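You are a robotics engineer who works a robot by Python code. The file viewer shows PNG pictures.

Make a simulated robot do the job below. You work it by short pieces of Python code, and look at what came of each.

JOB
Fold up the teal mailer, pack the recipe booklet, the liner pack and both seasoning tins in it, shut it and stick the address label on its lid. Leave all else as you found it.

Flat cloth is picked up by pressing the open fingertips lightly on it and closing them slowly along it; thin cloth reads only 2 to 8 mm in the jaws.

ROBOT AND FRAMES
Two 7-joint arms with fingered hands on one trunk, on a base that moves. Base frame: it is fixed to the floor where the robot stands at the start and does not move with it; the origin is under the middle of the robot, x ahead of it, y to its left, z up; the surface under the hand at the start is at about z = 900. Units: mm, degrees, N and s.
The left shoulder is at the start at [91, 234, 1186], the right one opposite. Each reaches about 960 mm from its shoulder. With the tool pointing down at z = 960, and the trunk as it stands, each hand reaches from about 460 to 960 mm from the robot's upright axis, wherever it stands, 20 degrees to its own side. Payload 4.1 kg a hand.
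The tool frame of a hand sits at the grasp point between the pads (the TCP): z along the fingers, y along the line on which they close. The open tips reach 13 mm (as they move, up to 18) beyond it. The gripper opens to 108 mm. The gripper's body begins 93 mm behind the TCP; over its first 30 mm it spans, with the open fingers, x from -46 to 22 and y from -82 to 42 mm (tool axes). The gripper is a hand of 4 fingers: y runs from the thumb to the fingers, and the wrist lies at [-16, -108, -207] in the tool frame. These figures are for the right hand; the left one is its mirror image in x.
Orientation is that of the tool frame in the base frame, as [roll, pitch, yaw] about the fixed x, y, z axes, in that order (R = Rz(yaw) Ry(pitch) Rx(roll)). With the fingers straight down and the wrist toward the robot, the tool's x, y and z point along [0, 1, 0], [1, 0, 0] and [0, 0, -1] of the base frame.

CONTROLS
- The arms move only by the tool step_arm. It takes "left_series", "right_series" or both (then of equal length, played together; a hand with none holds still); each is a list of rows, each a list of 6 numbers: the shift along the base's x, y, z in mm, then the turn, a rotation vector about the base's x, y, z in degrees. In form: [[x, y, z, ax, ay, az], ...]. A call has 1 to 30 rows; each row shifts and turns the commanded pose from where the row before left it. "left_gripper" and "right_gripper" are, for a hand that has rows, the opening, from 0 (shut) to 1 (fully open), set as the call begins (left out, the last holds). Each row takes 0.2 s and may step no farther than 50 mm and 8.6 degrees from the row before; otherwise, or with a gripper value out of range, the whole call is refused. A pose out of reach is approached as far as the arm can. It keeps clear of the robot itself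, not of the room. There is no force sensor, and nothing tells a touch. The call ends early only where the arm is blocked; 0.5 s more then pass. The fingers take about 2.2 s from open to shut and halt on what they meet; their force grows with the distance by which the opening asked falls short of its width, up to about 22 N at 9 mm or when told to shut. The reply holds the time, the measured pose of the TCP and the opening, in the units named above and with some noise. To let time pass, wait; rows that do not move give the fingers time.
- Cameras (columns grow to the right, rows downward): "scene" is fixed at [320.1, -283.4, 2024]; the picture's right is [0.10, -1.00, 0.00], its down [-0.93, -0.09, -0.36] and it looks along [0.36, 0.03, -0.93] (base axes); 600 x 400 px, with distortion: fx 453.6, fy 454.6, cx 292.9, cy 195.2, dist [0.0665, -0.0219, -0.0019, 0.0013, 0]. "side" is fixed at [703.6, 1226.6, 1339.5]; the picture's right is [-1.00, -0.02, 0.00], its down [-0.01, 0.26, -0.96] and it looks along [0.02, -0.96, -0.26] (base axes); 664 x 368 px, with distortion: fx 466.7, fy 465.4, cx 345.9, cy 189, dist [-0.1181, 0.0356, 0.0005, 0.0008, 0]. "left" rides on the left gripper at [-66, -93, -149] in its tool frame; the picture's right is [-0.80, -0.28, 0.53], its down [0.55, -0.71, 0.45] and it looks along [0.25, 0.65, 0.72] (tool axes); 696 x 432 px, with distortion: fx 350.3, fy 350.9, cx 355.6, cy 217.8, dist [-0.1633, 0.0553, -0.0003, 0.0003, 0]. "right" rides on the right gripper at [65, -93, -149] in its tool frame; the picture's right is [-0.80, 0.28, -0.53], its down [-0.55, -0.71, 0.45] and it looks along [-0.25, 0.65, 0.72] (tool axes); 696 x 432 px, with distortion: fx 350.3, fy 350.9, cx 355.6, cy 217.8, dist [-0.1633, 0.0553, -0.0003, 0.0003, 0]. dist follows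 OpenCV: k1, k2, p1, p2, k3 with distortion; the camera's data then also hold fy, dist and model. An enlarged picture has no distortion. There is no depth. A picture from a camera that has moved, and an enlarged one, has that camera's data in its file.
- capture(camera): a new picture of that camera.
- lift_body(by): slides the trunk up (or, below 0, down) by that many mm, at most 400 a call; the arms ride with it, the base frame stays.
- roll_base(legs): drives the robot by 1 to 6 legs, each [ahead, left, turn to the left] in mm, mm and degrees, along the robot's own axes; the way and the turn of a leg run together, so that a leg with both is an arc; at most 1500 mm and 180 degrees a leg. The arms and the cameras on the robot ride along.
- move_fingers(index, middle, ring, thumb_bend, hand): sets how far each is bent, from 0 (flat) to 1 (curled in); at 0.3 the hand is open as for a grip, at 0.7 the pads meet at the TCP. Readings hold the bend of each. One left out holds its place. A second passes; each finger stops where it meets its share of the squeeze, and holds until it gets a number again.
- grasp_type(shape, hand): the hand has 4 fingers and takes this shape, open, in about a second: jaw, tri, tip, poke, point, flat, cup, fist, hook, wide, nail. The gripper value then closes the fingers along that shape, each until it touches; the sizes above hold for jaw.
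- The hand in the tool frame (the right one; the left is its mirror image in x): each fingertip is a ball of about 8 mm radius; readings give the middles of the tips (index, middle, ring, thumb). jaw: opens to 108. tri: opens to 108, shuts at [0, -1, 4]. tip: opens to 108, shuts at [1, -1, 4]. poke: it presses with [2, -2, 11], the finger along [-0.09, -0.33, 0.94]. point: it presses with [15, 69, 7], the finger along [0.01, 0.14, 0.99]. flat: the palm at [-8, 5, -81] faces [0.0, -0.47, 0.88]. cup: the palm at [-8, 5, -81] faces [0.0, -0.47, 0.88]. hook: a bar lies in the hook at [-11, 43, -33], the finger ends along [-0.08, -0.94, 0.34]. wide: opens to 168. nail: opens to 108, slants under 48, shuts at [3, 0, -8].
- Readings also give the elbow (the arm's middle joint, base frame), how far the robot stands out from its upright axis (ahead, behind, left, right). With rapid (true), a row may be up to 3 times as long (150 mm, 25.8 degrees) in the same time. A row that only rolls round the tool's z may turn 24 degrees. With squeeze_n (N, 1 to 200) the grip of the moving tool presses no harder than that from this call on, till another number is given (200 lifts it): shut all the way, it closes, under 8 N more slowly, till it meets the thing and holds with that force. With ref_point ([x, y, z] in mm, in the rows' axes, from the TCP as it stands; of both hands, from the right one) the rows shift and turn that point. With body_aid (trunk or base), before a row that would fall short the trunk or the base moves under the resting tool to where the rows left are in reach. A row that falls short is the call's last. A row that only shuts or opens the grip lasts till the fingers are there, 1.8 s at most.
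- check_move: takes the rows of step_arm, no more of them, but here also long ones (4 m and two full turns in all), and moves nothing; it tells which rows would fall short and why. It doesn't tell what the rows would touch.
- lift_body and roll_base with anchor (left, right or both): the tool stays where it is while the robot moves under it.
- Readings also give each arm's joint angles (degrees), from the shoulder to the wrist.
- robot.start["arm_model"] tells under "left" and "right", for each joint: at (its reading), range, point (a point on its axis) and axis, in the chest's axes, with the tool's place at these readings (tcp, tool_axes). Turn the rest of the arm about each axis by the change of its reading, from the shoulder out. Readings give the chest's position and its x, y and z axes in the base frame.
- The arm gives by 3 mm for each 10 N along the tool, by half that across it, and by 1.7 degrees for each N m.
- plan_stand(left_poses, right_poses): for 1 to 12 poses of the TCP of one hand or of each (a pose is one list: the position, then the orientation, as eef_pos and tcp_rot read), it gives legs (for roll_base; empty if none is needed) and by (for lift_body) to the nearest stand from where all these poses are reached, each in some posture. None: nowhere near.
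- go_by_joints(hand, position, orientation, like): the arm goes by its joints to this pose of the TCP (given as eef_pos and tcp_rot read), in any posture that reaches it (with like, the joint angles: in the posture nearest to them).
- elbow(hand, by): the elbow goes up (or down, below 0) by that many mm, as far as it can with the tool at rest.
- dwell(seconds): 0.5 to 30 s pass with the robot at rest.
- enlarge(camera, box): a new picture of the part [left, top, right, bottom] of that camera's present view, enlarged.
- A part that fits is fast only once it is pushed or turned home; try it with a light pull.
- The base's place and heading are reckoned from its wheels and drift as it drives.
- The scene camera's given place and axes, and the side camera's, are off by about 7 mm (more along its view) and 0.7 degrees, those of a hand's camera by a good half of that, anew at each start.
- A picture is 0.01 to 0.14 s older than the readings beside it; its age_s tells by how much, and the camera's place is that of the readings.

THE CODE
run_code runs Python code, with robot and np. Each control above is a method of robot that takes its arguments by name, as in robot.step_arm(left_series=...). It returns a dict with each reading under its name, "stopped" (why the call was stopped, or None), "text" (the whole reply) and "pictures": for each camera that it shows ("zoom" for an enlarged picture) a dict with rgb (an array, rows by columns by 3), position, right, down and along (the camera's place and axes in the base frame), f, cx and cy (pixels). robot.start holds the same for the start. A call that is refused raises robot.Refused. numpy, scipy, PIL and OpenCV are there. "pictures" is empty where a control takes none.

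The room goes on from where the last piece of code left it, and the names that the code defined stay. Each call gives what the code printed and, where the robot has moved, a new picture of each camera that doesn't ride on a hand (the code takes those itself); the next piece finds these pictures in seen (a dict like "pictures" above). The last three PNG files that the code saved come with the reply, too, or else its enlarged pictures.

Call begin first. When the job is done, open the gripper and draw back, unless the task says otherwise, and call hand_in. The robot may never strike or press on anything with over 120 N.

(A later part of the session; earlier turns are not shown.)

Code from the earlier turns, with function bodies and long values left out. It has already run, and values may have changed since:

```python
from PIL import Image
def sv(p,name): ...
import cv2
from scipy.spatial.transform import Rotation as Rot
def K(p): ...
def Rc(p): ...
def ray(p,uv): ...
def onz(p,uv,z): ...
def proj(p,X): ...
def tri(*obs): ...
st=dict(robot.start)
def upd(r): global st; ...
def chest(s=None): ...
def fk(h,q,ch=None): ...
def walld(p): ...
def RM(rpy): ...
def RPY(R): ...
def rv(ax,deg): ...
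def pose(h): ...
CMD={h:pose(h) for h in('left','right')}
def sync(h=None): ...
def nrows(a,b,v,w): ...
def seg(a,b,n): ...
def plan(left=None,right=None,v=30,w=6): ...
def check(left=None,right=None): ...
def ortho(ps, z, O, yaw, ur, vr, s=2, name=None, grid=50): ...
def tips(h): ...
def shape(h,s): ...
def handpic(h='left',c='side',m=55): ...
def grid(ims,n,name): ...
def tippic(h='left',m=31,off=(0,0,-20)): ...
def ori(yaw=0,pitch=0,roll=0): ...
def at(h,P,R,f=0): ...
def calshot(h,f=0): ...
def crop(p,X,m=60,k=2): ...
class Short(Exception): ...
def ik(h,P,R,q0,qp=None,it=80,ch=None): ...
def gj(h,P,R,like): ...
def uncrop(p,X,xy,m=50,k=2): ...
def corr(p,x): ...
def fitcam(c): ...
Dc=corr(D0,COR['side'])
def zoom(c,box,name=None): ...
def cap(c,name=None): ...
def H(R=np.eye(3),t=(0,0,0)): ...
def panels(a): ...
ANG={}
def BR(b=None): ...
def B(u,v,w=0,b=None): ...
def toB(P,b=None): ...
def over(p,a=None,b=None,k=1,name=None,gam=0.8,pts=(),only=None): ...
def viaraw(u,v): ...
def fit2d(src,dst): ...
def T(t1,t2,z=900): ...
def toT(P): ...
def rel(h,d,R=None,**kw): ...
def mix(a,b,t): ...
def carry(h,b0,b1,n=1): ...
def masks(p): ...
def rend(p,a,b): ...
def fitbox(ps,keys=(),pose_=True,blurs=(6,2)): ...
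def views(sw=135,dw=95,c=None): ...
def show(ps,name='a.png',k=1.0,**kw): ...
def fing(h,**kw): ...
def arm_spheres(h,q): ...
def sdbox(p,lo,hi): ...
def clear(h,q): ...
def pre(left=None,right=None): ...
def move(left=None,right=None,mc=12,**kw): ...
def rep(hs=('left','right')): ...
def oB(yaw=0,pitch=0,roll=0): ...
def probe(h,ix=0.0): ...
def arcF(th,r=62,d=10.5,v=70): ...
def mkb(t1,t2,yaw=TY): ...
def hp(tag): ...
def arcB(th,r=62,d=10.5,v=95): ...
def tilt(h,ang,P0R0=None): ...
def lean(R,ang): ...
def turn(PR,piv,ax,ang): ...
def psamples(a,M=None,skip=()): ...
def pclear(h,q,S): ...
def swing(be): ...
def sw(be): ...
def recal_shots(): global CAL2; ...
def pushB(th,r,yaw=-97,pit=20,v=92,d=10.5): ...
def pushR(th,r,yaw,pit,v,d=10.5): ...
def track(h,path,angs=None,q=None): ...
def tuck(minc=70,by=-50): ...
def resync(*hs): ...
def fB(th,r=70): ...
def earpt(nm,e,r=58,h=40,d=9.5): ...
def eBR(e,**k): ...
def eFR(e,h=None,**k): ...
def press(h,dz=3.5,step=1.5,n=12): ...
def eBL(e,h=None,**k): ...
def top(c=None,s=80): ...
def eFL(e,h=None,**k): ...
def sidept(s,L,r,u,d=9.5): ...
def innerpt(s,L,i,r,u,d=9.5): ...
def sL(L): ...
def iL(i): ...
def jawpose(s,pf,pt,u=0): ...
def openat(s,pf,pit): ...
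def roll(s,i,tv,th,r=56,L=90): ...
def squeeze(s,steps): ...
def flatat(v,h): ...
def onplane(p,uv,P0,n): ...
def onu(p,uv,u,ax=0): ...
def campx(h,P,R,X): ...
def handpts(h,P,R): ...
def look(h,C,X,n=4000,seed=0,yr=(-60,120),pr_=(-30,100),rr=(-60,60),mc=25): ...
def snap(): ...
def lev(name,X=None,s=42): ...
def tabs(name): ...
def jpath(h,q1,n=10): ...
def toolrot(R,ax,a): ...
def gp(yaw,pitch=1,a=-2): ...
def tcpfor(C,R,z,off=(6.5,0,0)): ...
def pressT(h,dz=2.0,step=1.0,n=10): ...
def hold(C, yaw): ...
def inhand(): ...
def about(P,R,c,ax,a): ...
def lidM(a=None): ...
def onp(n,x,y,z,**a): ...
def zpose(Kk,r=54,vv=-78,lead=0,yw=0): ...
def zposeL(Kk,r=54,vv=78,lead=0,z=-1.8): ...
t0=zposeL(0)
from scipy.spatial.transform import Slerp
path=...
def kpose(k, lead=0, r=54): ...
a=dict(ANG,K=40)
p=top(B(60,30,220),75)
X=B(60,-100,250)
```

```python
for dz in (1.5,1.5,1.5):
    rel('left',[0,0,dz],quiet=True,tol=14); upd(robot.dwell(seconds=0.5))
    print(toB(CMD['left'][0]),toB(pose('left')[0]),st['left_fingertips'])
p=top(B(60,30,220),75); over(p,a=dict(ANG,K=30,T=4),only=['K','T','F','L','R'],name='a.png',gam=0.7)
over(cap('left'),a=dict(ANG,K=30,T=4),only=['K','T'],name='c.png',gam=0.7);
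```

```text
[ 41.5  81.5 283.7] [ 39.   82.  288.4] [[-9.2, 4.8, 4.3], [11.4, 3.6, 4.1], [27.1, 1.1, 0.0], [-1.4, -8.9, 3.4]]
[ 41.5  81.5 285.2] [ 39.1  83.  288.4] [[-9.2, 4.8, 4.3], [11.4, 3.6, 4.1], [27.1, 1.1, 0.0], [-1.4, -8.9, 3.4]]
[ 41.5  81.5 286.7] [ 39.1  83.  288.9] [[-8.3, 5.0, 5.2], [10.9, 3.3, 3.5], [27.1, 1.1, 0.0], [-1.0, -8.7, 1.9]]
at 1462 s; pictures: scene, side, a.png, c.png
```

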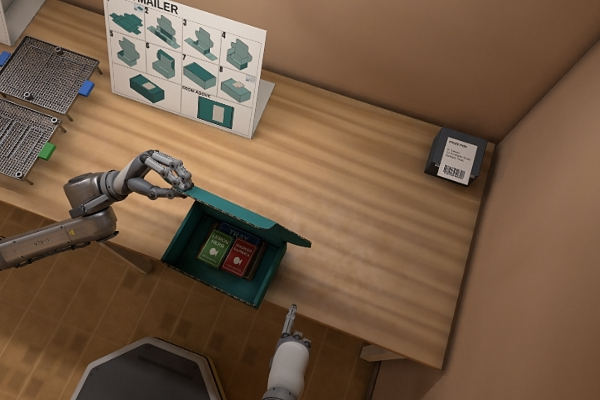

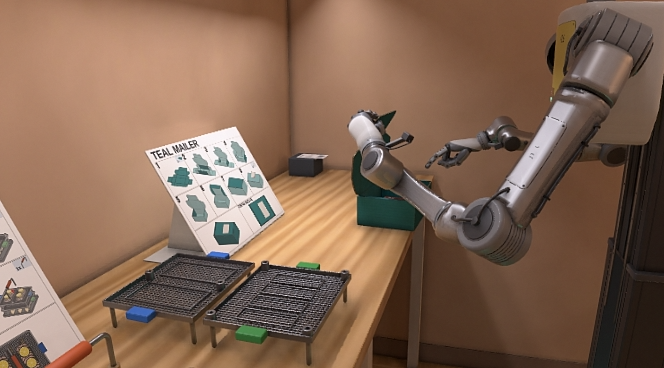

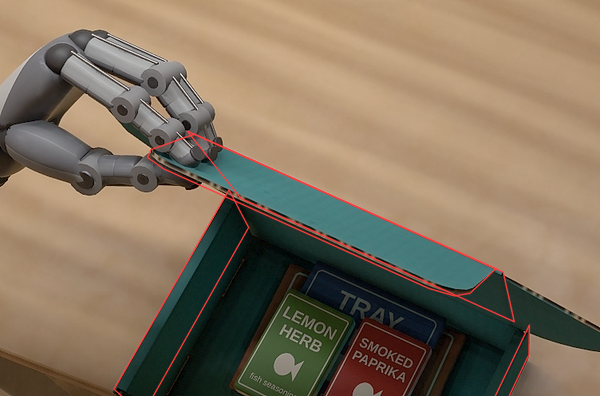

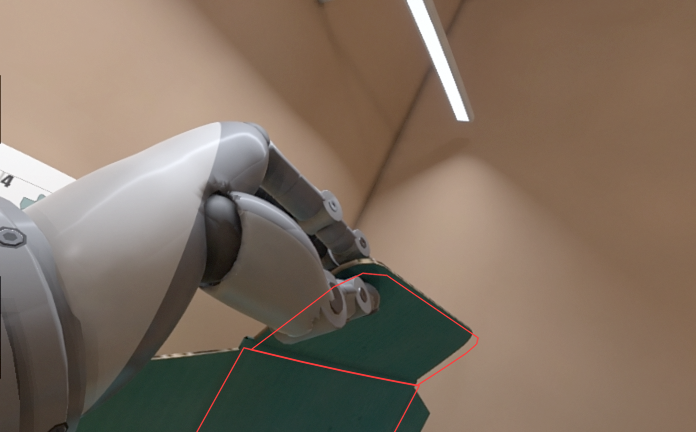

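```python
print(st['left_bend'])
fing('left',ring=0.55); upd(robot.dwell(seconds=1.0)); print(st['left_bend'],st['left_fingertips']); rep(['left'])
def kp(k,dz=2.5):
    t=kpose(k); return (t[0]+np.array([0,0,dz]),t[1])
for k in (40,48,56,65):
    move(left=kp(k),v=4,w=2.5,quiet=True,tol=12)
    print(k,'err',(BR().T@(pose('left')[0]-CMD['left'][0])).round(1),st['left_fingertips'])
a=dict(ANG,K=60,T=2)
p=top(B(60,30,220),75); over(p,a=a,only=['K','T','F','L','R'],name='a.png',gam=0.7)
over(cap('left'),a=a,only=['K','T'],name='c.png',gam=0.7);
```

```text
[0.7, 0.71, 0.72, 0.68]
[0.7, 0.71, 0.59, 0.68] [[-8.3, 5.0, 5.2], [10.9, 3.3, 3.5], [27.1, 21.6, 1.3], [-1.0, -8.7, 1.9]]
L inB [ 39.1  83.  288.8] err [-1.8  2.2  2.1] rerr [0.2 0.3 0. ] w 1.3 q [ 25  19 -46  96  -3  18  93] (123, 'housing', 'table')
40 err [-2.1  1.5  3.6] [[-8.3, 5.0, 5.2], [10.9, 3.3, 3.5], [27.1, 21.6, 1.3], [-1.0, -8.7, 1.9]]
48 err [-2.6  1.   2.8] [[-8.3, 5.0, 5.2], [10.9, 3.3, 3.5], [27.1, 21.6, 1.3], [-1.0, -8.7, 1.9]]
56 err [-2.3  0.5  2.4] [[-8.7, 5.3, 4.2], [10.5, 4.2, 4.5], [27.1, 21.6, 1.3], [-1.0, -8.7, 1.9]]
65 err [-1.9  0.4  2.7] [[-7.7, 3.7, 3.4], [10.5, 4.2, 4.5], [27.1, 21.6, 1.3], [-1.0, -8.7, 1.9]]
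at 1468 s; pictures: scene, side, a.png, c.png
```

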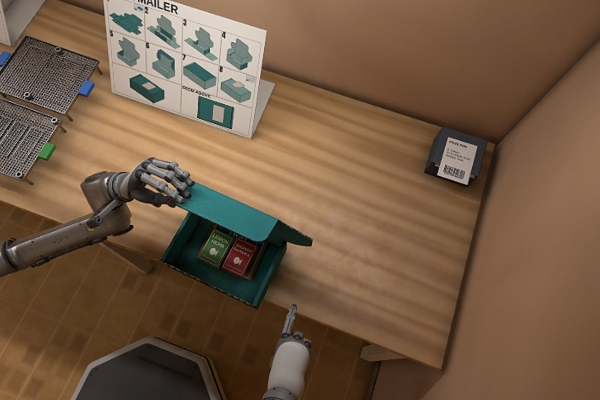

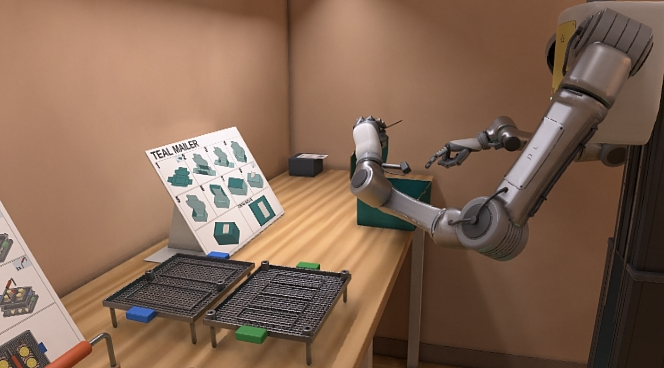

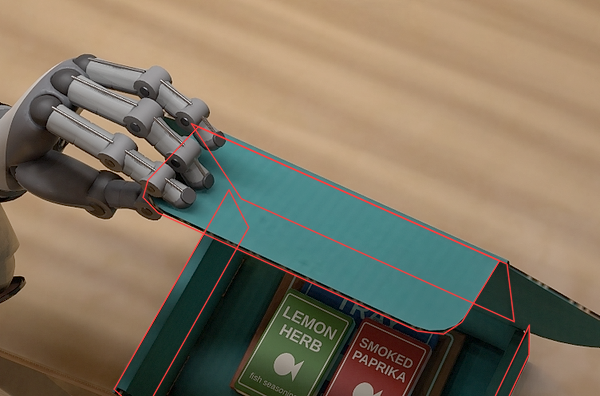

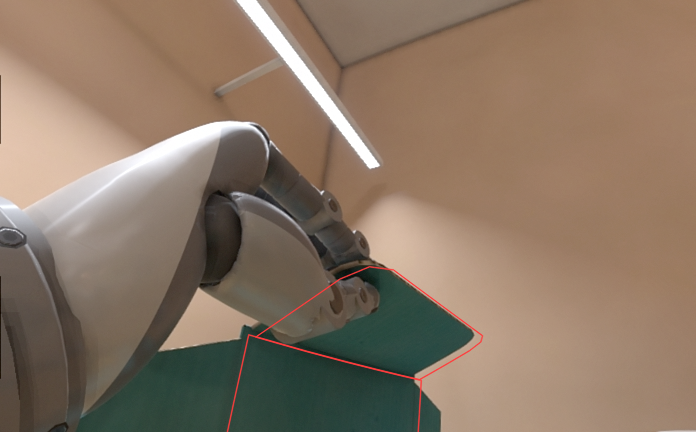

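```python
for k in (75,85,95):
    move(left=kp(k,2.0),v=4,w=2.5,quiet=True,tol=12)
    print(k,'err',(BR().T@(pose('left')[0]-CMD['left'][0])).round(1),st['left_fingertips'])
rep(['left'])
a=dict(ANG,K=88,T=2)
p=top(B(60,30,220),75); over(p,a=a,only=['K','T','F','L','R'],name='a.png',gam=0.7)
over(cap('left'),a=a,only=['K','T'],name='c.png',gam=0.7)
u=proj(Dc,B(30,290,110))[0]; pd=zoom('side',[u[0]-108,u[1]-60,u[0]+108,u[1]+60]); sv(pd,'b.png')
for c_,r_,n_ in arm_spheres('left',np.array(st['left_joint angles'])): print(n_,toB(c_).round(),r_)
```

```text
75 err [-0.3  1.2  1.8] [[-7.7, 3.7, 3.4], [10.5, 4.2, 4.5], [27.1, 21.6, 1.3], [-1.0, -8.7, 1.9]]
85 err [-0.1  1.1  0.6] [[-7.7, 3.7, 3.4], [10.5, 4.2, 4.5], [27.1, 21.6, 1.3], [-1.0, -8.7, 1.9]]
95 err [-2.9 -0.1  1.3] [[-7.7, 3.7, 3.4], [10.5, 4.2, 4.5], [27.1, 21.6, 1.3], [-1.0, -8.7, 1.9]]
L inB [ 19.2  81.4 236.3] err [-2.8  0.8  1.3] rerr [-0.   0.6  0.2] w 0.1 q [ 32  12 -45  65 -14  70  54] (35, 'housing', 'table')
elbow [-258.  438.  167.] 68
housing [  1. 251.  78.] 46
wrist [ 41. 289. 132.] 52
wrist7 [ 38. 245. 165.] 44
fore [-169.  391.  123.] 44
fore [-111.  347.  111.] 44
fore [-52. 303.  99.] 44
cam [-41. 231. 140.] 20
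cuff [ 33. 227. 178.] 34
palm [ 29. 200. 215.] 32
palm [ 42. 180. 256.] 20
palm [  9. 179. 253.] 20
at 1472 s; pictures: scene, side, a.png, c.png, b.png
```

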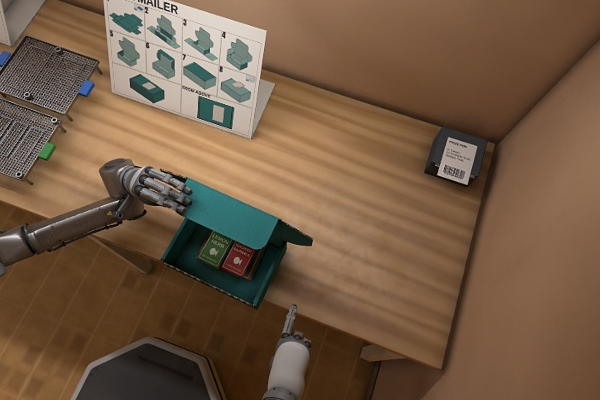

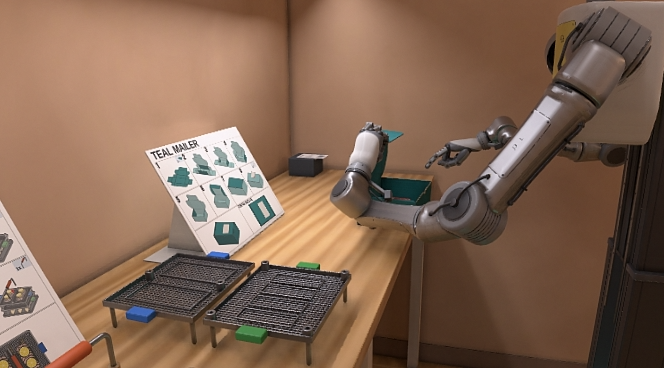

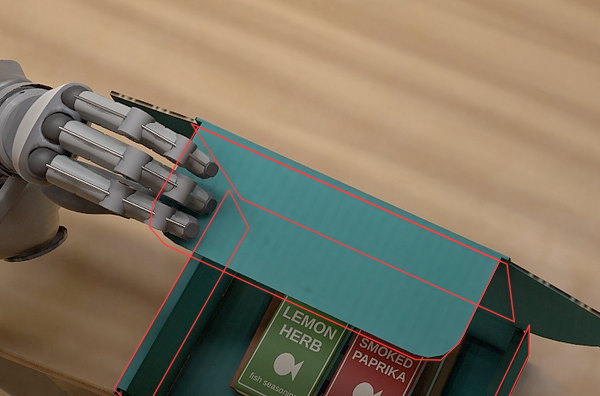

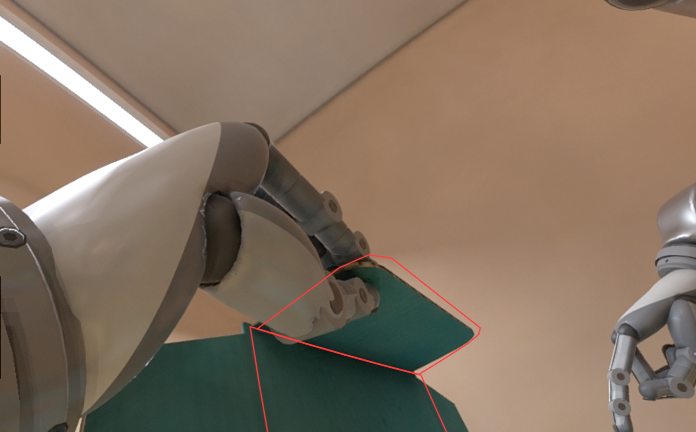

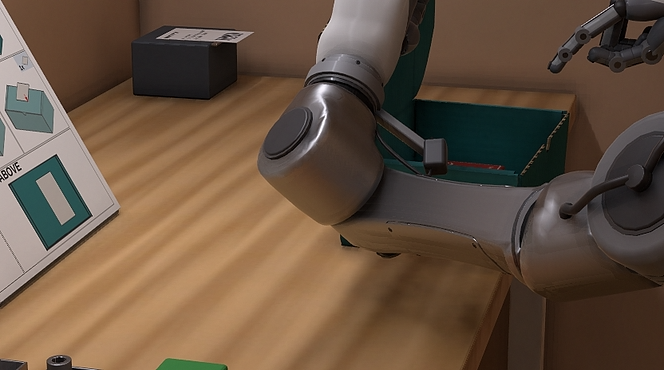

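```python
def kp2(k,lag,dz=2.0):
    t=kp(k,dz); M=onp('K',0,0,0,K=0)[1]; c=t[0]+t[1]@np.array([1,-2,3.5]); return about(t[0],t[1],c,M[:,1],lag)
pth=[kp2(103,1),kp2(111,4),kp2(119,7)]
track('left',pth,angs=[{'K':k} for k in(103,111,119)])
for t in pth:
    move(left=t,v=4,w=2.5,quiet=True,tol=12)
    print('err',(BR().T@(pose('left')[0]-CMD['left'][0])).round(1),st['left_fingertips'])
a=dict(ANG,K=116,T=0)
p=top(B(60,30,220),75); over(p,a=a,only=['K','T','DL','L','R'],name='a.png',gam=0.7)
over(cap('left'),a=a,only=['K','T'],name='c.png',gam=0.7)
u=proj(Dc,B(50,100,180))[0]; pd=zoom('side',[u[0]-81,u[1]-45,u[0]+81,u[1]+45]); over(pd,a=a,only=['K','T'],name='b.png');
```

```text
0 [ 36  10 -45  57 -15  78  48] 0.0 (26, 'housing', 'table') (8, 'palm', 'DL')
1 [ 38  10 -46  53 -16  83  43] 0.0 (21, 'housing', 'table') (4, 'palm', 'DL')
2 [ 40   9 -47  48 -16  88  38] 0.0 (18, 'housing', 'table') (0, 'palm', 'DL')
err [-0.1  0.4  1.1] [[-7.7, 3.7, 3.4], [10.5, 4.2, 4.5], [27.1, 21.6, 1.3], [-1.0, -8.7, 1.9]]
err [-1.5  0.2  2. ] [[-7.7, 3.7, 3.4], [10.0, 5.3, 4.8], [27.1, 21.6, 1.3], [-1.0, -8.7, 1.9]]
err [-2.8  0.2  1.3] [[-7.6, 2.7, 4.0], [10.0, 5.3, 4.8], [27.1, 21.6, 1.3], [-1.0, -8.7, 1.9]]
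at 1474 s; pictures: scene, side, a.png, c.png, b.png
```

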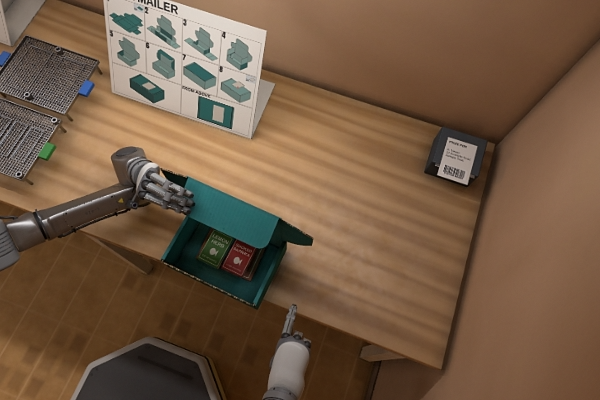

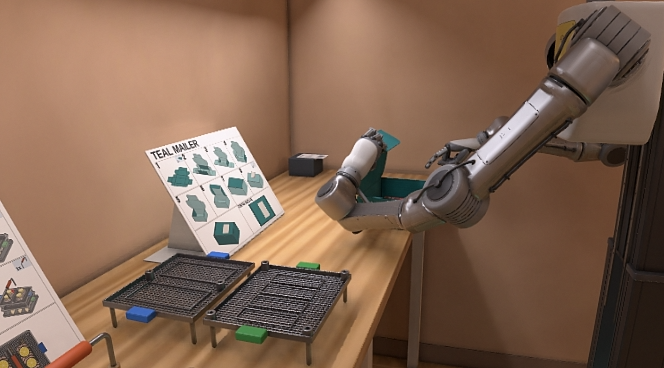

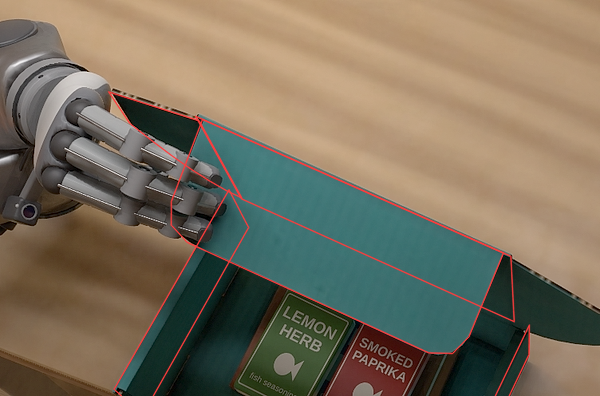

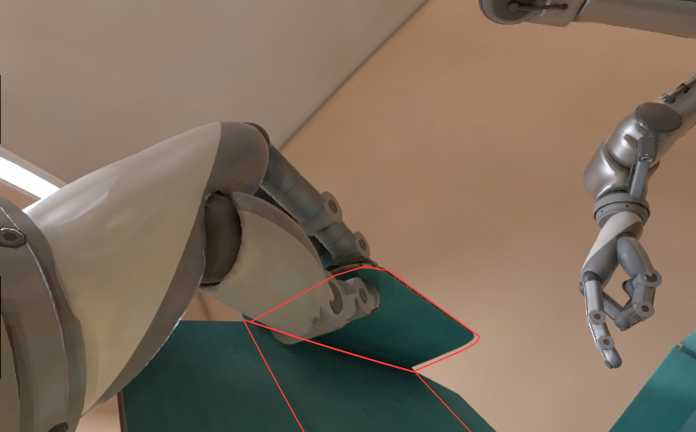

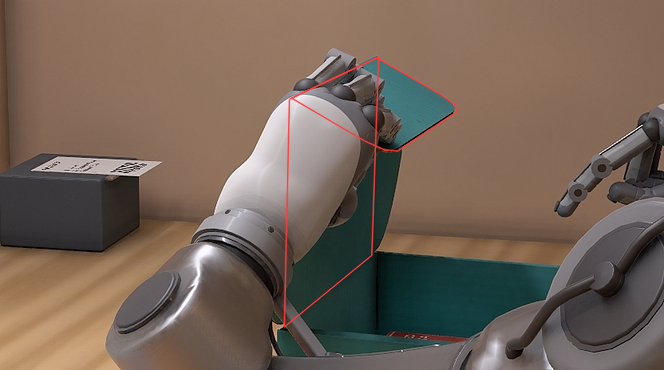

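```python
move(left=[kp2(111,4),kp2(100,0),kp(90,2),kp(81,2)],v=6,w=3,quiet=True,tol=12)
move(left=CMD['left'],lg=0.4,quiet=True); upd(robot.dwell(seconds=1.2))
P,R=CMD['left']
move(left=(P+BR()@np.array([-5,75,5]),R),v=10)
ANG.update(K=78)
p=top(B(60,0,220),75); over(p,only=['K','T','DL','DR','L','R'],name='a.png',gam=0.7)
over(cap('left'),only=['K','T'],name='c.png',gam=0.7);
```

```text
L inB [ 16.3 156.2 256.5] err [-1.1  0.   2.5] rerr [ 0.2  0.3 -0. ] w 44.2 q [ 26  20 -41  78 -11  62  69] (52, 'housing', 'table')
at 1482 s; pictures: scene, side, a.png, c.png
```

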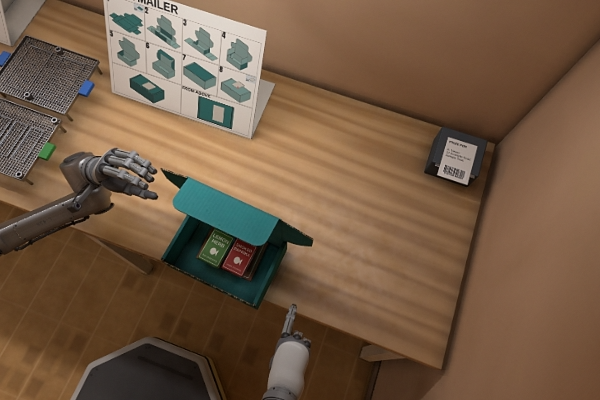

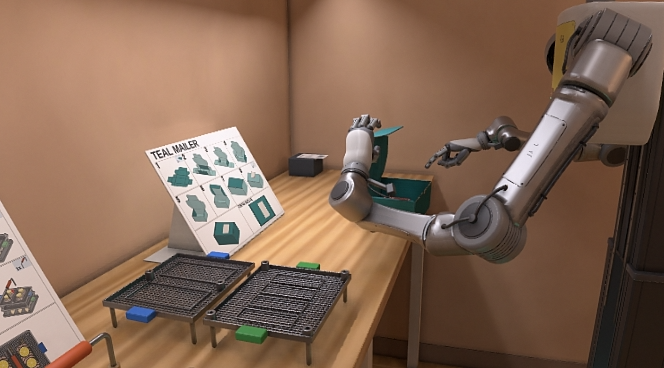

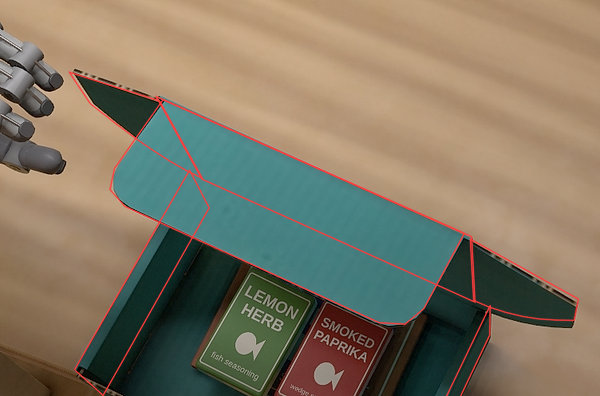

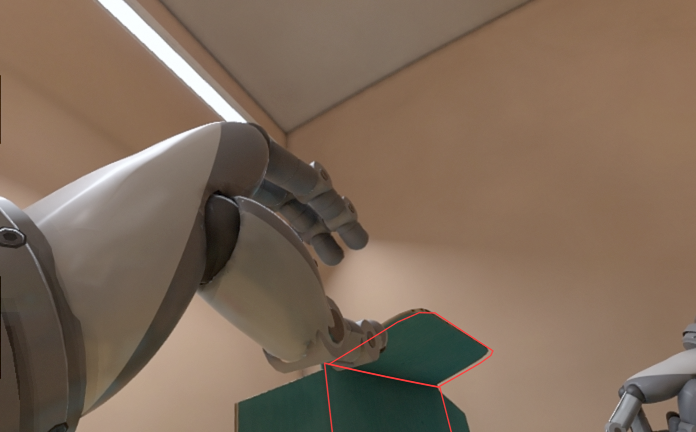

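```python
def dpt(s,al,x=58,y=62,d=10.0,**a):
    n='DL' if s>0 else 'DR'
    return onp(n,x,-s*y,-1.5-d,**{n:al},**a)[0]
print(toB(dpt(1,0)),toB(dpt(1,90)),toB(dpt(1,138)),toB(dpt(-1,0)),toB(dpt(-1,90)))
TPL=np.array([-15.0,67.6,-0.5]); TP=np.array([15.3,67.8,0.0])
def fyaw(al): return np.interp(al,[0,45,90,138],[98,92,78,48])
def dpose(s,al,pit=40,**k): return at('left' if s>0 else 'right',dpt(s,al,**k),oB(-s*fyaw(al),pit),TPL if s>0 else TP)
P,R=CMD['left']
st0=at('left',dpt(1,0,x=110,d=25),oB(-98,40),TPL)
pathL=[(P+BR()@np.array([0,50,-10]),R),(st0[0]+np.array([0,0,50])+BR()@np.array([-30,20,0]),st0[1]),st0,dpose(1,0,d=25)]
arc=[dpose(1,al) for al in (0,45,90,115,138)]
track('left',pathL+arc,angs=[{}]*5+[{'DL':al} for al in(45,90,115,138)])
Rh=oB(62,-5)
pathR=[(B(-100,-200,140),oB(30,10)),at('right',B(-40,-60,130),Rh,TP),at('right',B(-8,-30,90),Rh,TP),at('right',B(-5,-30,47),Rh,TP)]
track('right',pathR)
```

```text
[ 90.5 167.5 144.7] [ 21.  121.  143.5] [ 31.6  74.1 143.7] [  90.5 -167.5  144.7] [  21.  -121.   143.5]
0 [ 26  24 -40  75  -9  68  70] 0.0 (38, 'housing', 'table') (112, 'palm', 'DL')
1 [ 52  35 -60  47 -31  80  72] 0.0 (52, 'housing', 'racks') (139, 'palm', 'DL')
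2 [ 57  22 -65  18 -27  90  62] 0.0 (16, 'housing', 'racks') (125, 'palm', 'DL')
3 [ 56  20 -64  24 -29  84  64] 0.0 (54, 'housing', 'racks') (78, 'palm', 'DL')
4 [ 53  24 -63  34 -30  79  67] 0.0 (52, 'housing', 'racks') (71, 'palm', 'DL')
5 [ 44  33 -59  61 -35  61  74] 0.0 (51, 'housing', 'racks') (84, 'palm', 'DL')
6 [ 34  37 -57  82 -42  36  83] 0.0 (54, 'fore', 'racks') (94, 'palm', 'DL')
7 [ 31  38 -61  95 -49  10  93] 0.0 (71, 'housing', 'table') (94, 'palm', 'DL')
8 [ 37  38 -76 102 -49 -20 100] 0.0 (77, 'housing', 'table') (77, 'palm', 'K')
0 [-27  65  -1 141  43 -44  17] 0.0 (96, 'elbow', 'rwall') (129, 'palm', 'K')
1 [ 13  74 -28 134  71 -58  -5] 0.0 (78, 'elbow', 'rwall') (22, 'palm', 'K')
2 [ 18  65 -35 127  65 -60  -5] 0.0 (107, 'elbow', 'rwall') (19, 'palm', 'K')
3 [ 16  61 -37 123  61 -58  -8] 0.0 (117, 'elbow', 'rwall') (36, 'wrist7', 'K')
at 1482 s; pictures: none, as the robot has not moved
```

```python
def fyaw(al): return np.interp(al,[0,45,90,138],[86,84,72,48])
def fpit(al): return np.interp(al,[0,45,90,138],[12,15,25,42])
def dpose(s,al,**k): return at('left' if s>0 else 'right',dpt(s,al,**k),oB(-s*fyaw(al),fpit(al)),TPL if s>0 else TP)
P,R=CMD['left']
u0=zposeL(0); sl=Slerp([0,1],Rot.from_matrix([u0[1],oB(-60,5)]))
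st0=at('left',dpt(1,0,x=115,d=24,y=70),oB(-86,12),TPL)
pathL=[(P+BR()@np.array([0,50,10]),R),(B(40,230,285),zposeL(35)[1]),(B(60,250,270),u0[1]),(B(50,290,220),sl(0.5).as_matrix()),(B(50,300,170),oB(-60,5)),st0,dpose(1,0,d=24)]
arc=[dpose(1,al) for al in (0,45,90,115,138)]
track('left',pathL+arc,angs=[{}]*8+[{'DL':al} for al in(45,90,115,138)])
print(pre(pathL,None))
```

```text
0 [ 26  25 -39  78  -9  65  71] 0.0 (50, 'fore', 'racks') (121, 'palm', 'DL')
1 [ 21  36 -41  99   0  27 105] 0.0 (77, 'fore', 'racks') (137, 'palm', 'DL')
2 [ 28  49 -51 108  11   6 130] 0.0 (110, 'fore', 'racks') (147, 'palm', 'DL')
3 [ 56  64 -82  98  -8  21 123] 0.0 (132, 'housing', 'racks') (167, 'palm', 'DL')
4 [  88   59 -116   99  -38   12  126] 0.0 (211, 'housing', 'racks') (107, 'palm', 'DL')
5 [ 70  47 -93  68 -28  47  87] 0.0 (147, 'housing', 'racks') (100, 'palm', 'DL')
6 [ 72  42 -94  68 -29  43  91] 0.0 (159, 'housing', 'racks') (47, 'palm', 'DL')
7 [ 71  44 -94  72 -30  41  92] 0.0 (158, 'housing', 'racks') (42, 'palm', 'DL')
8 [ 68  48 -93  84 -32  32  94] 0.0 (145, 'housing', 'racks') (58, 'palm', 'DL')
9 [ 56  49 -87  97 -33  11  94] 0.0 (121, 'housing', 'racks') (79, 'palm', 'DL')
10 [ 43  45 -78 102 -37  -6  92] 0.0 (101, 'housing', 'table') (85, 'palm', 'K')
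11 [ 30  35 -68 101 -46 -15  90] 0.0 (70, 'housing', 'table') (81, 'palm', 'K')
{'left': ((50, 'fore', 'racks'), [71, 42, -93, 68, -29, 43, 91], 0.0)}
at 1482 s; pictures: none, as the robot has not moved
```

```python
move(left=pathL[:5],v=20,w=6)
shape('left','point'); upd(robot.dwell(seconds=3)); TPL=np.array(st['left_fingertips'][0]); TP=np.array(st['right_fingertips'][0]); print(TPL,TP)
Rh=oB(62,3)
pathR=[(B(-90,-215,125),oB(30,10)),at('right',B(-45,-75,115),Rh,TP),at('right',B(-25,-35,90),Rh,TP),at('right',B(-8,-30,60),Rh,TP),at('right',B(-6,-30,46),Rh,TP)]
track('right',pathR)
move(right=pathR,v=15)
press('right',dz=5,step=1.5,n=12)
v=views(); fitbox(v,keys=(),pose_=True); over(v[0],name='a.png')
```

```text
L inB [ 47.  299.4 169.6] err [-3.1  0.4 -0.4] rerr [-0.1 -0.   0.4] w 44.2 q [  90   60 -118  101  -37    9  125] (212, 'housing', 'racks')
[-15.6  67.9   0.7] [14.7 68.5  0.4]
0 [-26  66  -2 137  45 -40  15] 0.0 (93, 'elbow', 'rwall') (134, 'palm', 'K')
1 [  4  77 -26 132  75 -43 -14] 0.0 (70, 'elbow', 'rwall') (57, 'palm', 'K')
2 [ 10  68 -32 129  66 -48 -10] 0.0 (93, 'elbow', 'rwall') (51, 'palm', 'K')
3 [ 11  64 -35 123  65 -47 -13] 0.0 (106, 'elbow', 'rwall') (52, 'palm', 'Ri')
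4 [ 11  63 -36 122  65 -47 -14] 0.0 (111, 'elbow', 'rwall') (38, 'palm', 'Ri')
R inB [-26.4 -94.7  43.1] err [-0.4  2.9  0.3] rerr [-0.2 -0.1  0.1] w 0.0 q [ 11  63 -35 123  63 -47 -13] (108, 'elbow', 'rwall')
press 2 5.5 [ 46.8 104.5 112.3  74.3]
box T [582.4  36.5] yaw -18.3 {'F': 87, 'B': 91, 'DL': 0, 'T': 0, 'BR': 90, 'FR': 90, 'BL': 89, 'FL': 91, 'L': 90, 'Li': 180, 'Ls': 84, 'R': 90, 'Ri': 180, 'Rs': 90, 'K': 78}
at 1501 s; pictures: scene, side, a.png
```

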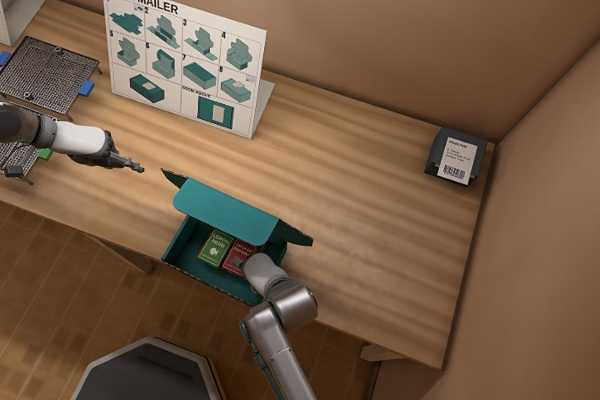

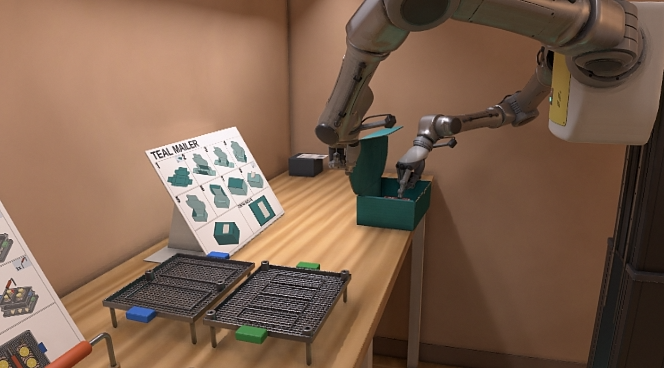

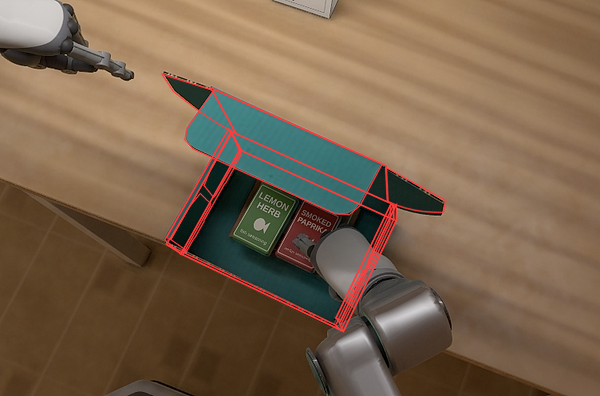

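```python
print(toB(tips('right')))
u=proj(Dc,B(-20,-70,90))[0]; pd=zoom('side',[u[0]-45,u[1]-25,u[0]+45,u[1]+25]); over(pd,only=[],gam=0.6,name='b.png')
z=zoom('right',[230,110,470,330]); over(z,only=[],gam=0.6,name='c.png');
```

```text
[[  -6.   -25.3   46.8]
 [ -21.4 -105.9  104.5]
 [  -8.7 -117.6  112.3]
 [ -19.8  -58.9   74.3]]
at 1501 s; pictures: b.png, c.png
```

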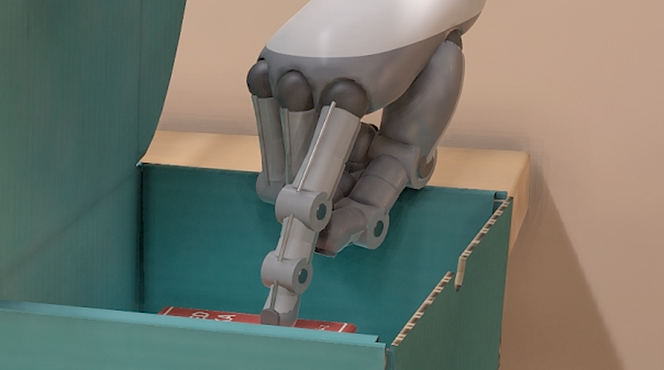

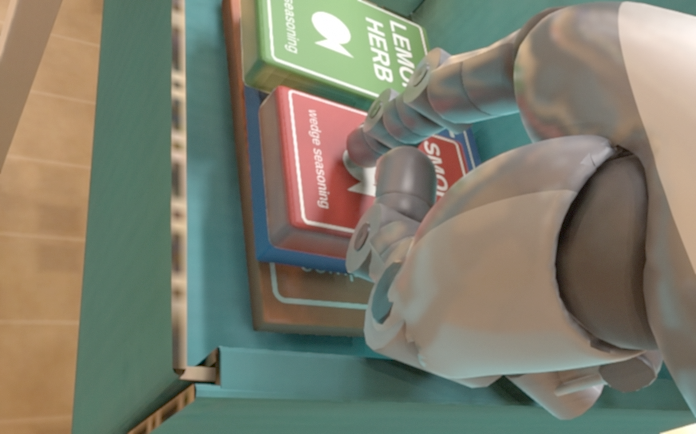

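```python
rel('right',[0,0,14],quiet=True,tol=16)
Rh=oB(62,-3)
pth=[at('right',B(-14,-14,56),Rh,TP),at('right',B(-14,-14,47),Rh,TP)]
track('right',pth)
move(right=pth,v=6)
press('right',dz=5,step=1.5,n=12)
print(toB(tips('right')))
u=proj(Dc,B(-20,-70,90))[0]; pd=zoom('side',[u[0]-45,u[1]-25,u[0]+45,u[1]+25]); over(pd,only=[],gam=0.6,name='b.png')
```

```text
0 [ 15  62 -38 126  59 -56  -5] 0.0 (114, 'elbow', 'rwall') (35, 'wrist7', 'K')
1 [ 15  61 -38 125  59 -55  -6] 0.0 (116, 'elbow', 'rwall') (39, 'wrist7', 'K')
R inB [-34.4 -81.1  49.1] err [-1.1  0.6 -1.9] rerr [ 0.3 -0.  -0. ] w 0.0 q [ 14  62 -38 126  58 -55  -6] (116, 'elbow', 'rwall')
press 7 5.1 [ 42.1 105.2 111.8  72.2]
[[ -14.2  -12.6   42.1]
 [ -26.7  -89.6  105.2]
 [ -13.9 -101.6  111.8]
 [ -26.7  -44.5   72.2]]
at 1507 s; pictures: scene, side, b.png
```

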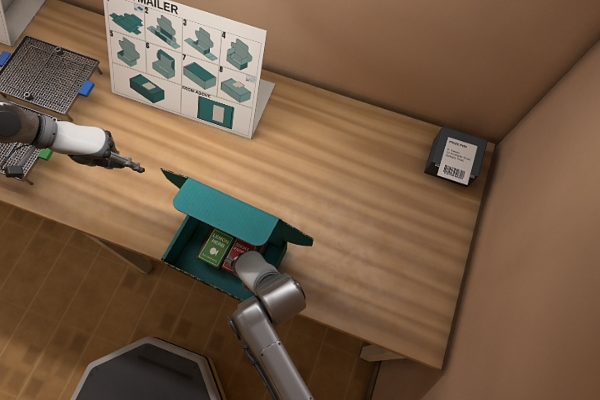

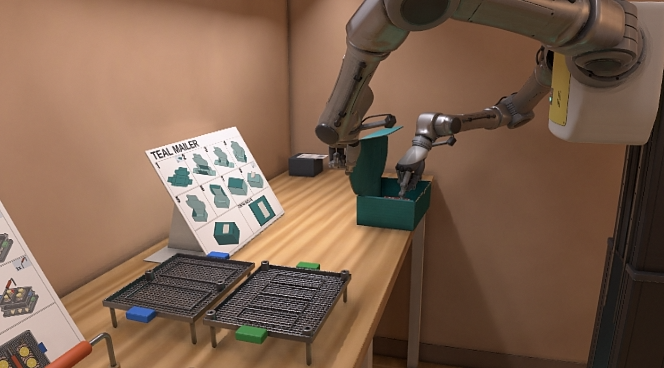

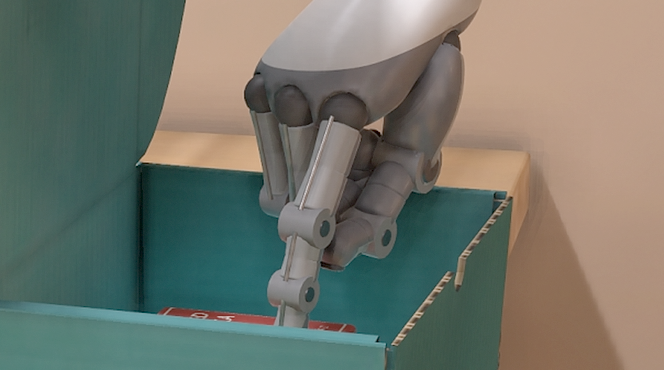

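```python
st0=at('left',dpt(1,0,x=115,d=24,y=70),oB(-86,12),TPL)
move(left=[st0,dpose(1,0,d=24)],v=14)
print(toB(tips('left')))
move(left=[dpose(1,al) for al in (0,15,30,45,60,75,90)],v=7,w=4)
print(toB(tips('left'))[0],toB(dpt(1,90)))
a=dict(ANG,DL=90)
p=top(B(50,60,170),65); over(p,a=a,only=['K','T','DL','L'],name='a.png',gam=0.7)
over(cap('right'),a=a,only=['DL','T'],name='b.png',gam=0.7); over(cap('left'),a=a,only=['DL','T'],name='c.png',gam=0.7);
```

```text
L inB [112.  234.4 131.4] err [-3.4  0.5 -0.1] rerr [ 0.1 -0.   0.4] w 0.0 q [ 73  43 -96  71 -27  40  91] (162, 'housing', 'racks')
[[101.5 166.8 144.7]
 [121.2 255.3 189.2]
 [137.4 261.1 195.4]
 [103.  205.9 166.2]]
L inB [ 13.6 185.4 116.7] err [-2.7  1.7  1.3] rerr [0.  0.1 0.3] w 103.6 q [ 57  50 -88  99 -31   9  93] (123, 'housing', 'racks')
[ 18.5 126.5 144. ] [ 21.  121.  143.5]
at 1515 s; pictures: scene, side, a.png, b.png, c.png
```

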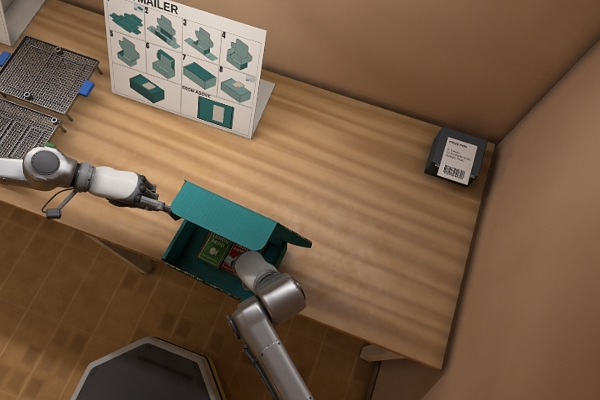

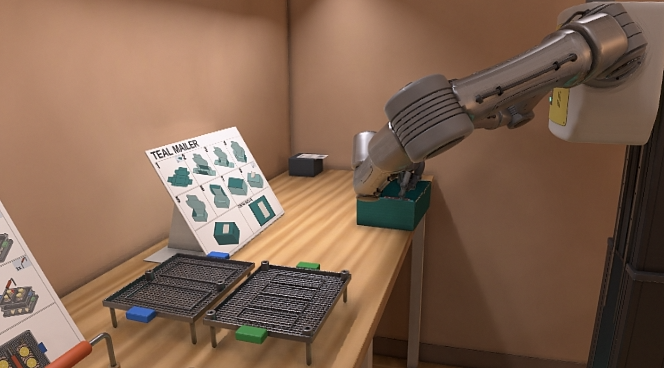

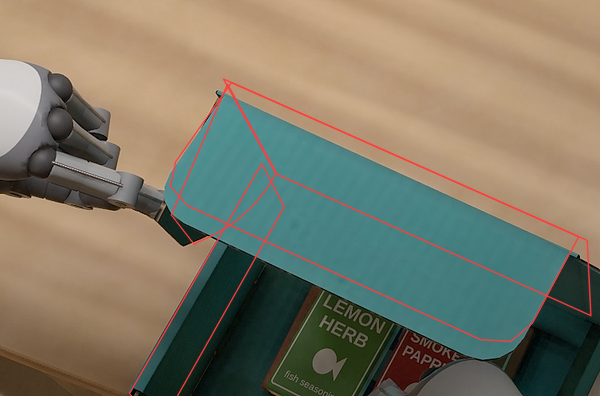

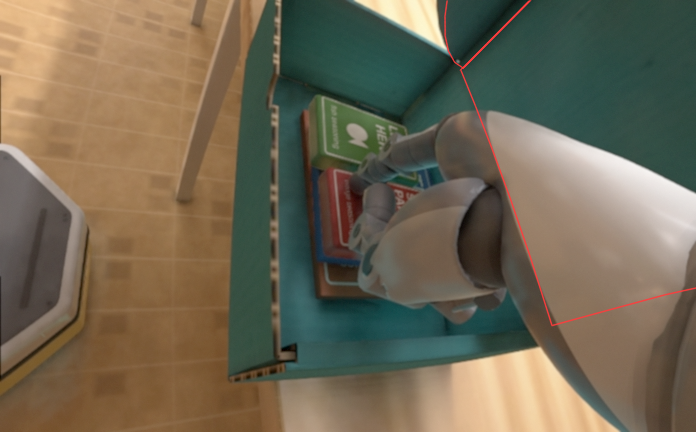

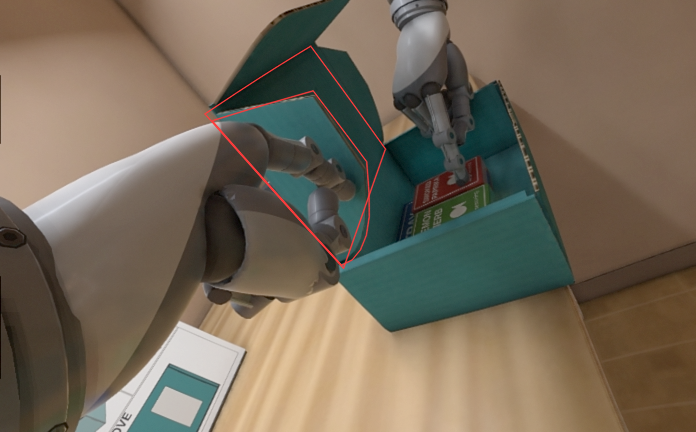

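```python
move(left=[dpose(1,al) for al in (100,112,124,134,142)],v=6,w=4)
print(toB(tips('left'))[0],toB(dpt(1,142)))
a=dict(ANG,DL=132,T=-3)
p=top(B(50,60,170),65); over(p,a=a,only=['K','T','DL','L'],name='a.png',gam=0.7)
over(cap('right'),a=a,only=['DL','T'],name='b.png',gam=0.7); pl=cap('left'); over(pl,a=a,only=['DL','T'],name='c.png',gam=0.7);
```

```text
L inB [  9.2 119.3  98.8] err [-2.4  0.9  0. ] rerr [-0.2  0.2  0.2] w 103.6 q [ 29  35 -68 102 -45 -16  88] (75, 'housing', 'table')
[ 31.3  72.5 143.5] [ 34.2  70.9 143.7]
at 1519 s; pictures: scene, side, a.png, b.png, c.png
```

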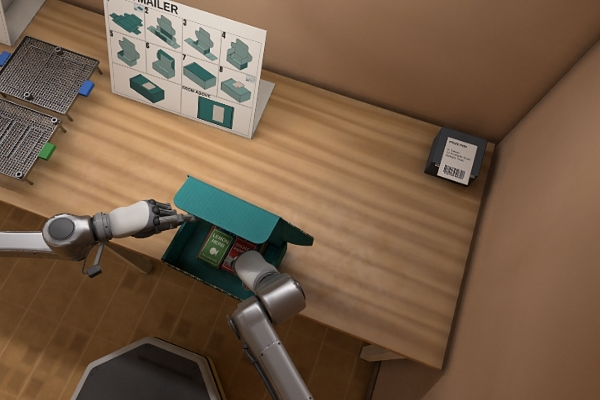

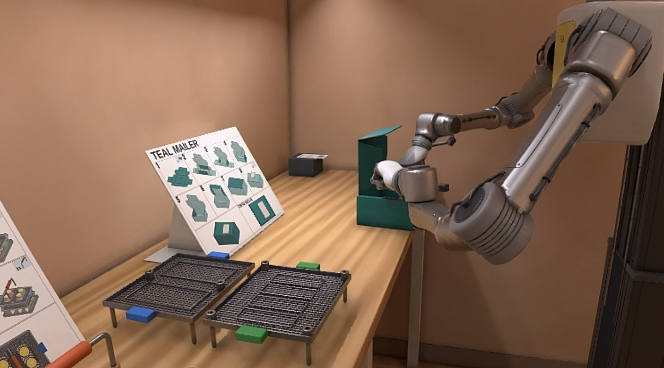

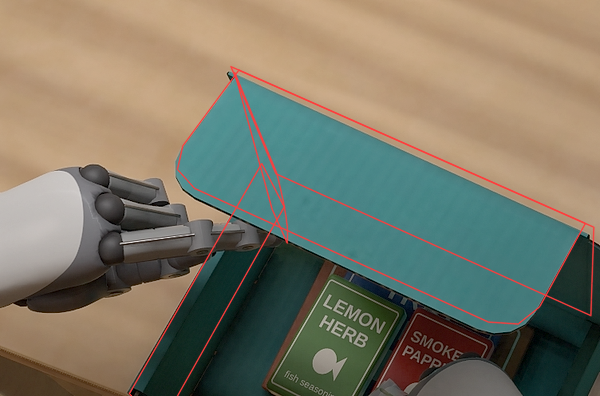

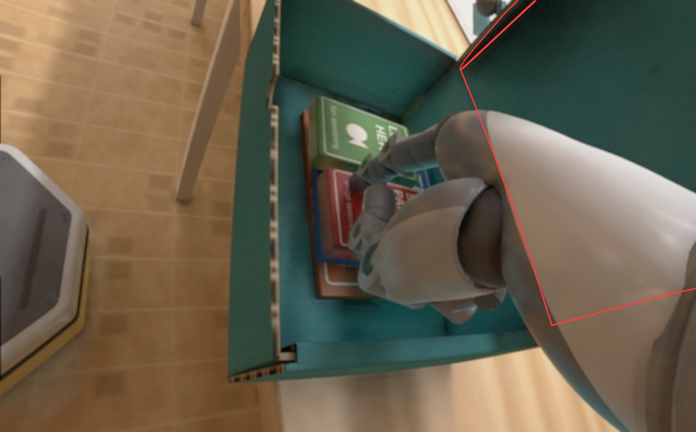

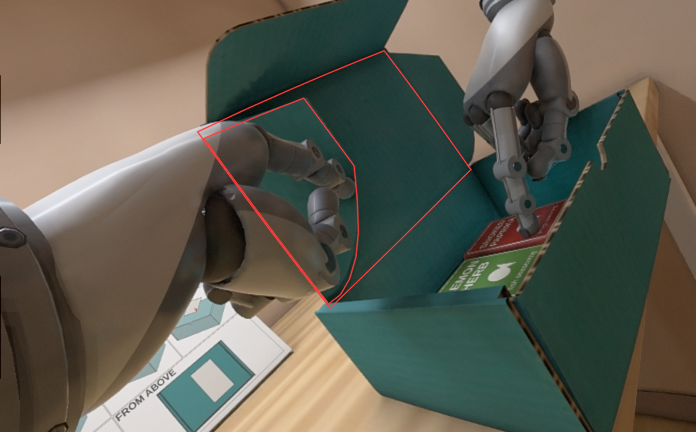

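```python
move(left=[dpose(1,al) for al in (130,115,100,88)]+[dpose(1,75,d=22)],v=8,w=5)
def dmeas(s,name='a.png',angs=(85,95)):
    p=top(B(40,s*105,170),32); im=over(p,only=[],gam=0.5)
    for al,col in zip(angs,((255,60,60),(255,255,0))):
        Q=panels(dict(ANG,**{'DL' if s>0 else 'DR':al}))['DL' if s>0 else 'DR']; uv=proj(p,np.array([B(*q) for q in Q]))
        cv2.polylines(im,[np.round(uv*16).astype(np.int32)],True,col,1,cv2.LINE_AA,4)
    Image.fromarray(im).save(name); return p
dmeas(1)
a=dict(ANG,DL=88,T=0)
pl=cap('left'); over(pl,a=a,only=['DL','T'],name='c.png',gam=0.7)
over(cap('right'),a=a,only=[],name='b.png',gam=0.7);
```

```text
L inB [ 26.6 212.9 117.8] err [-2.   1.1 -1.4] rerr [-0.   0.3  0.1] w 0.0 q [ 61  52 -91  95 -28  17  90] (118, 'housing', 'racks')
at 1522 s; pictures: scene, side, a.png, c.png, b.png
```

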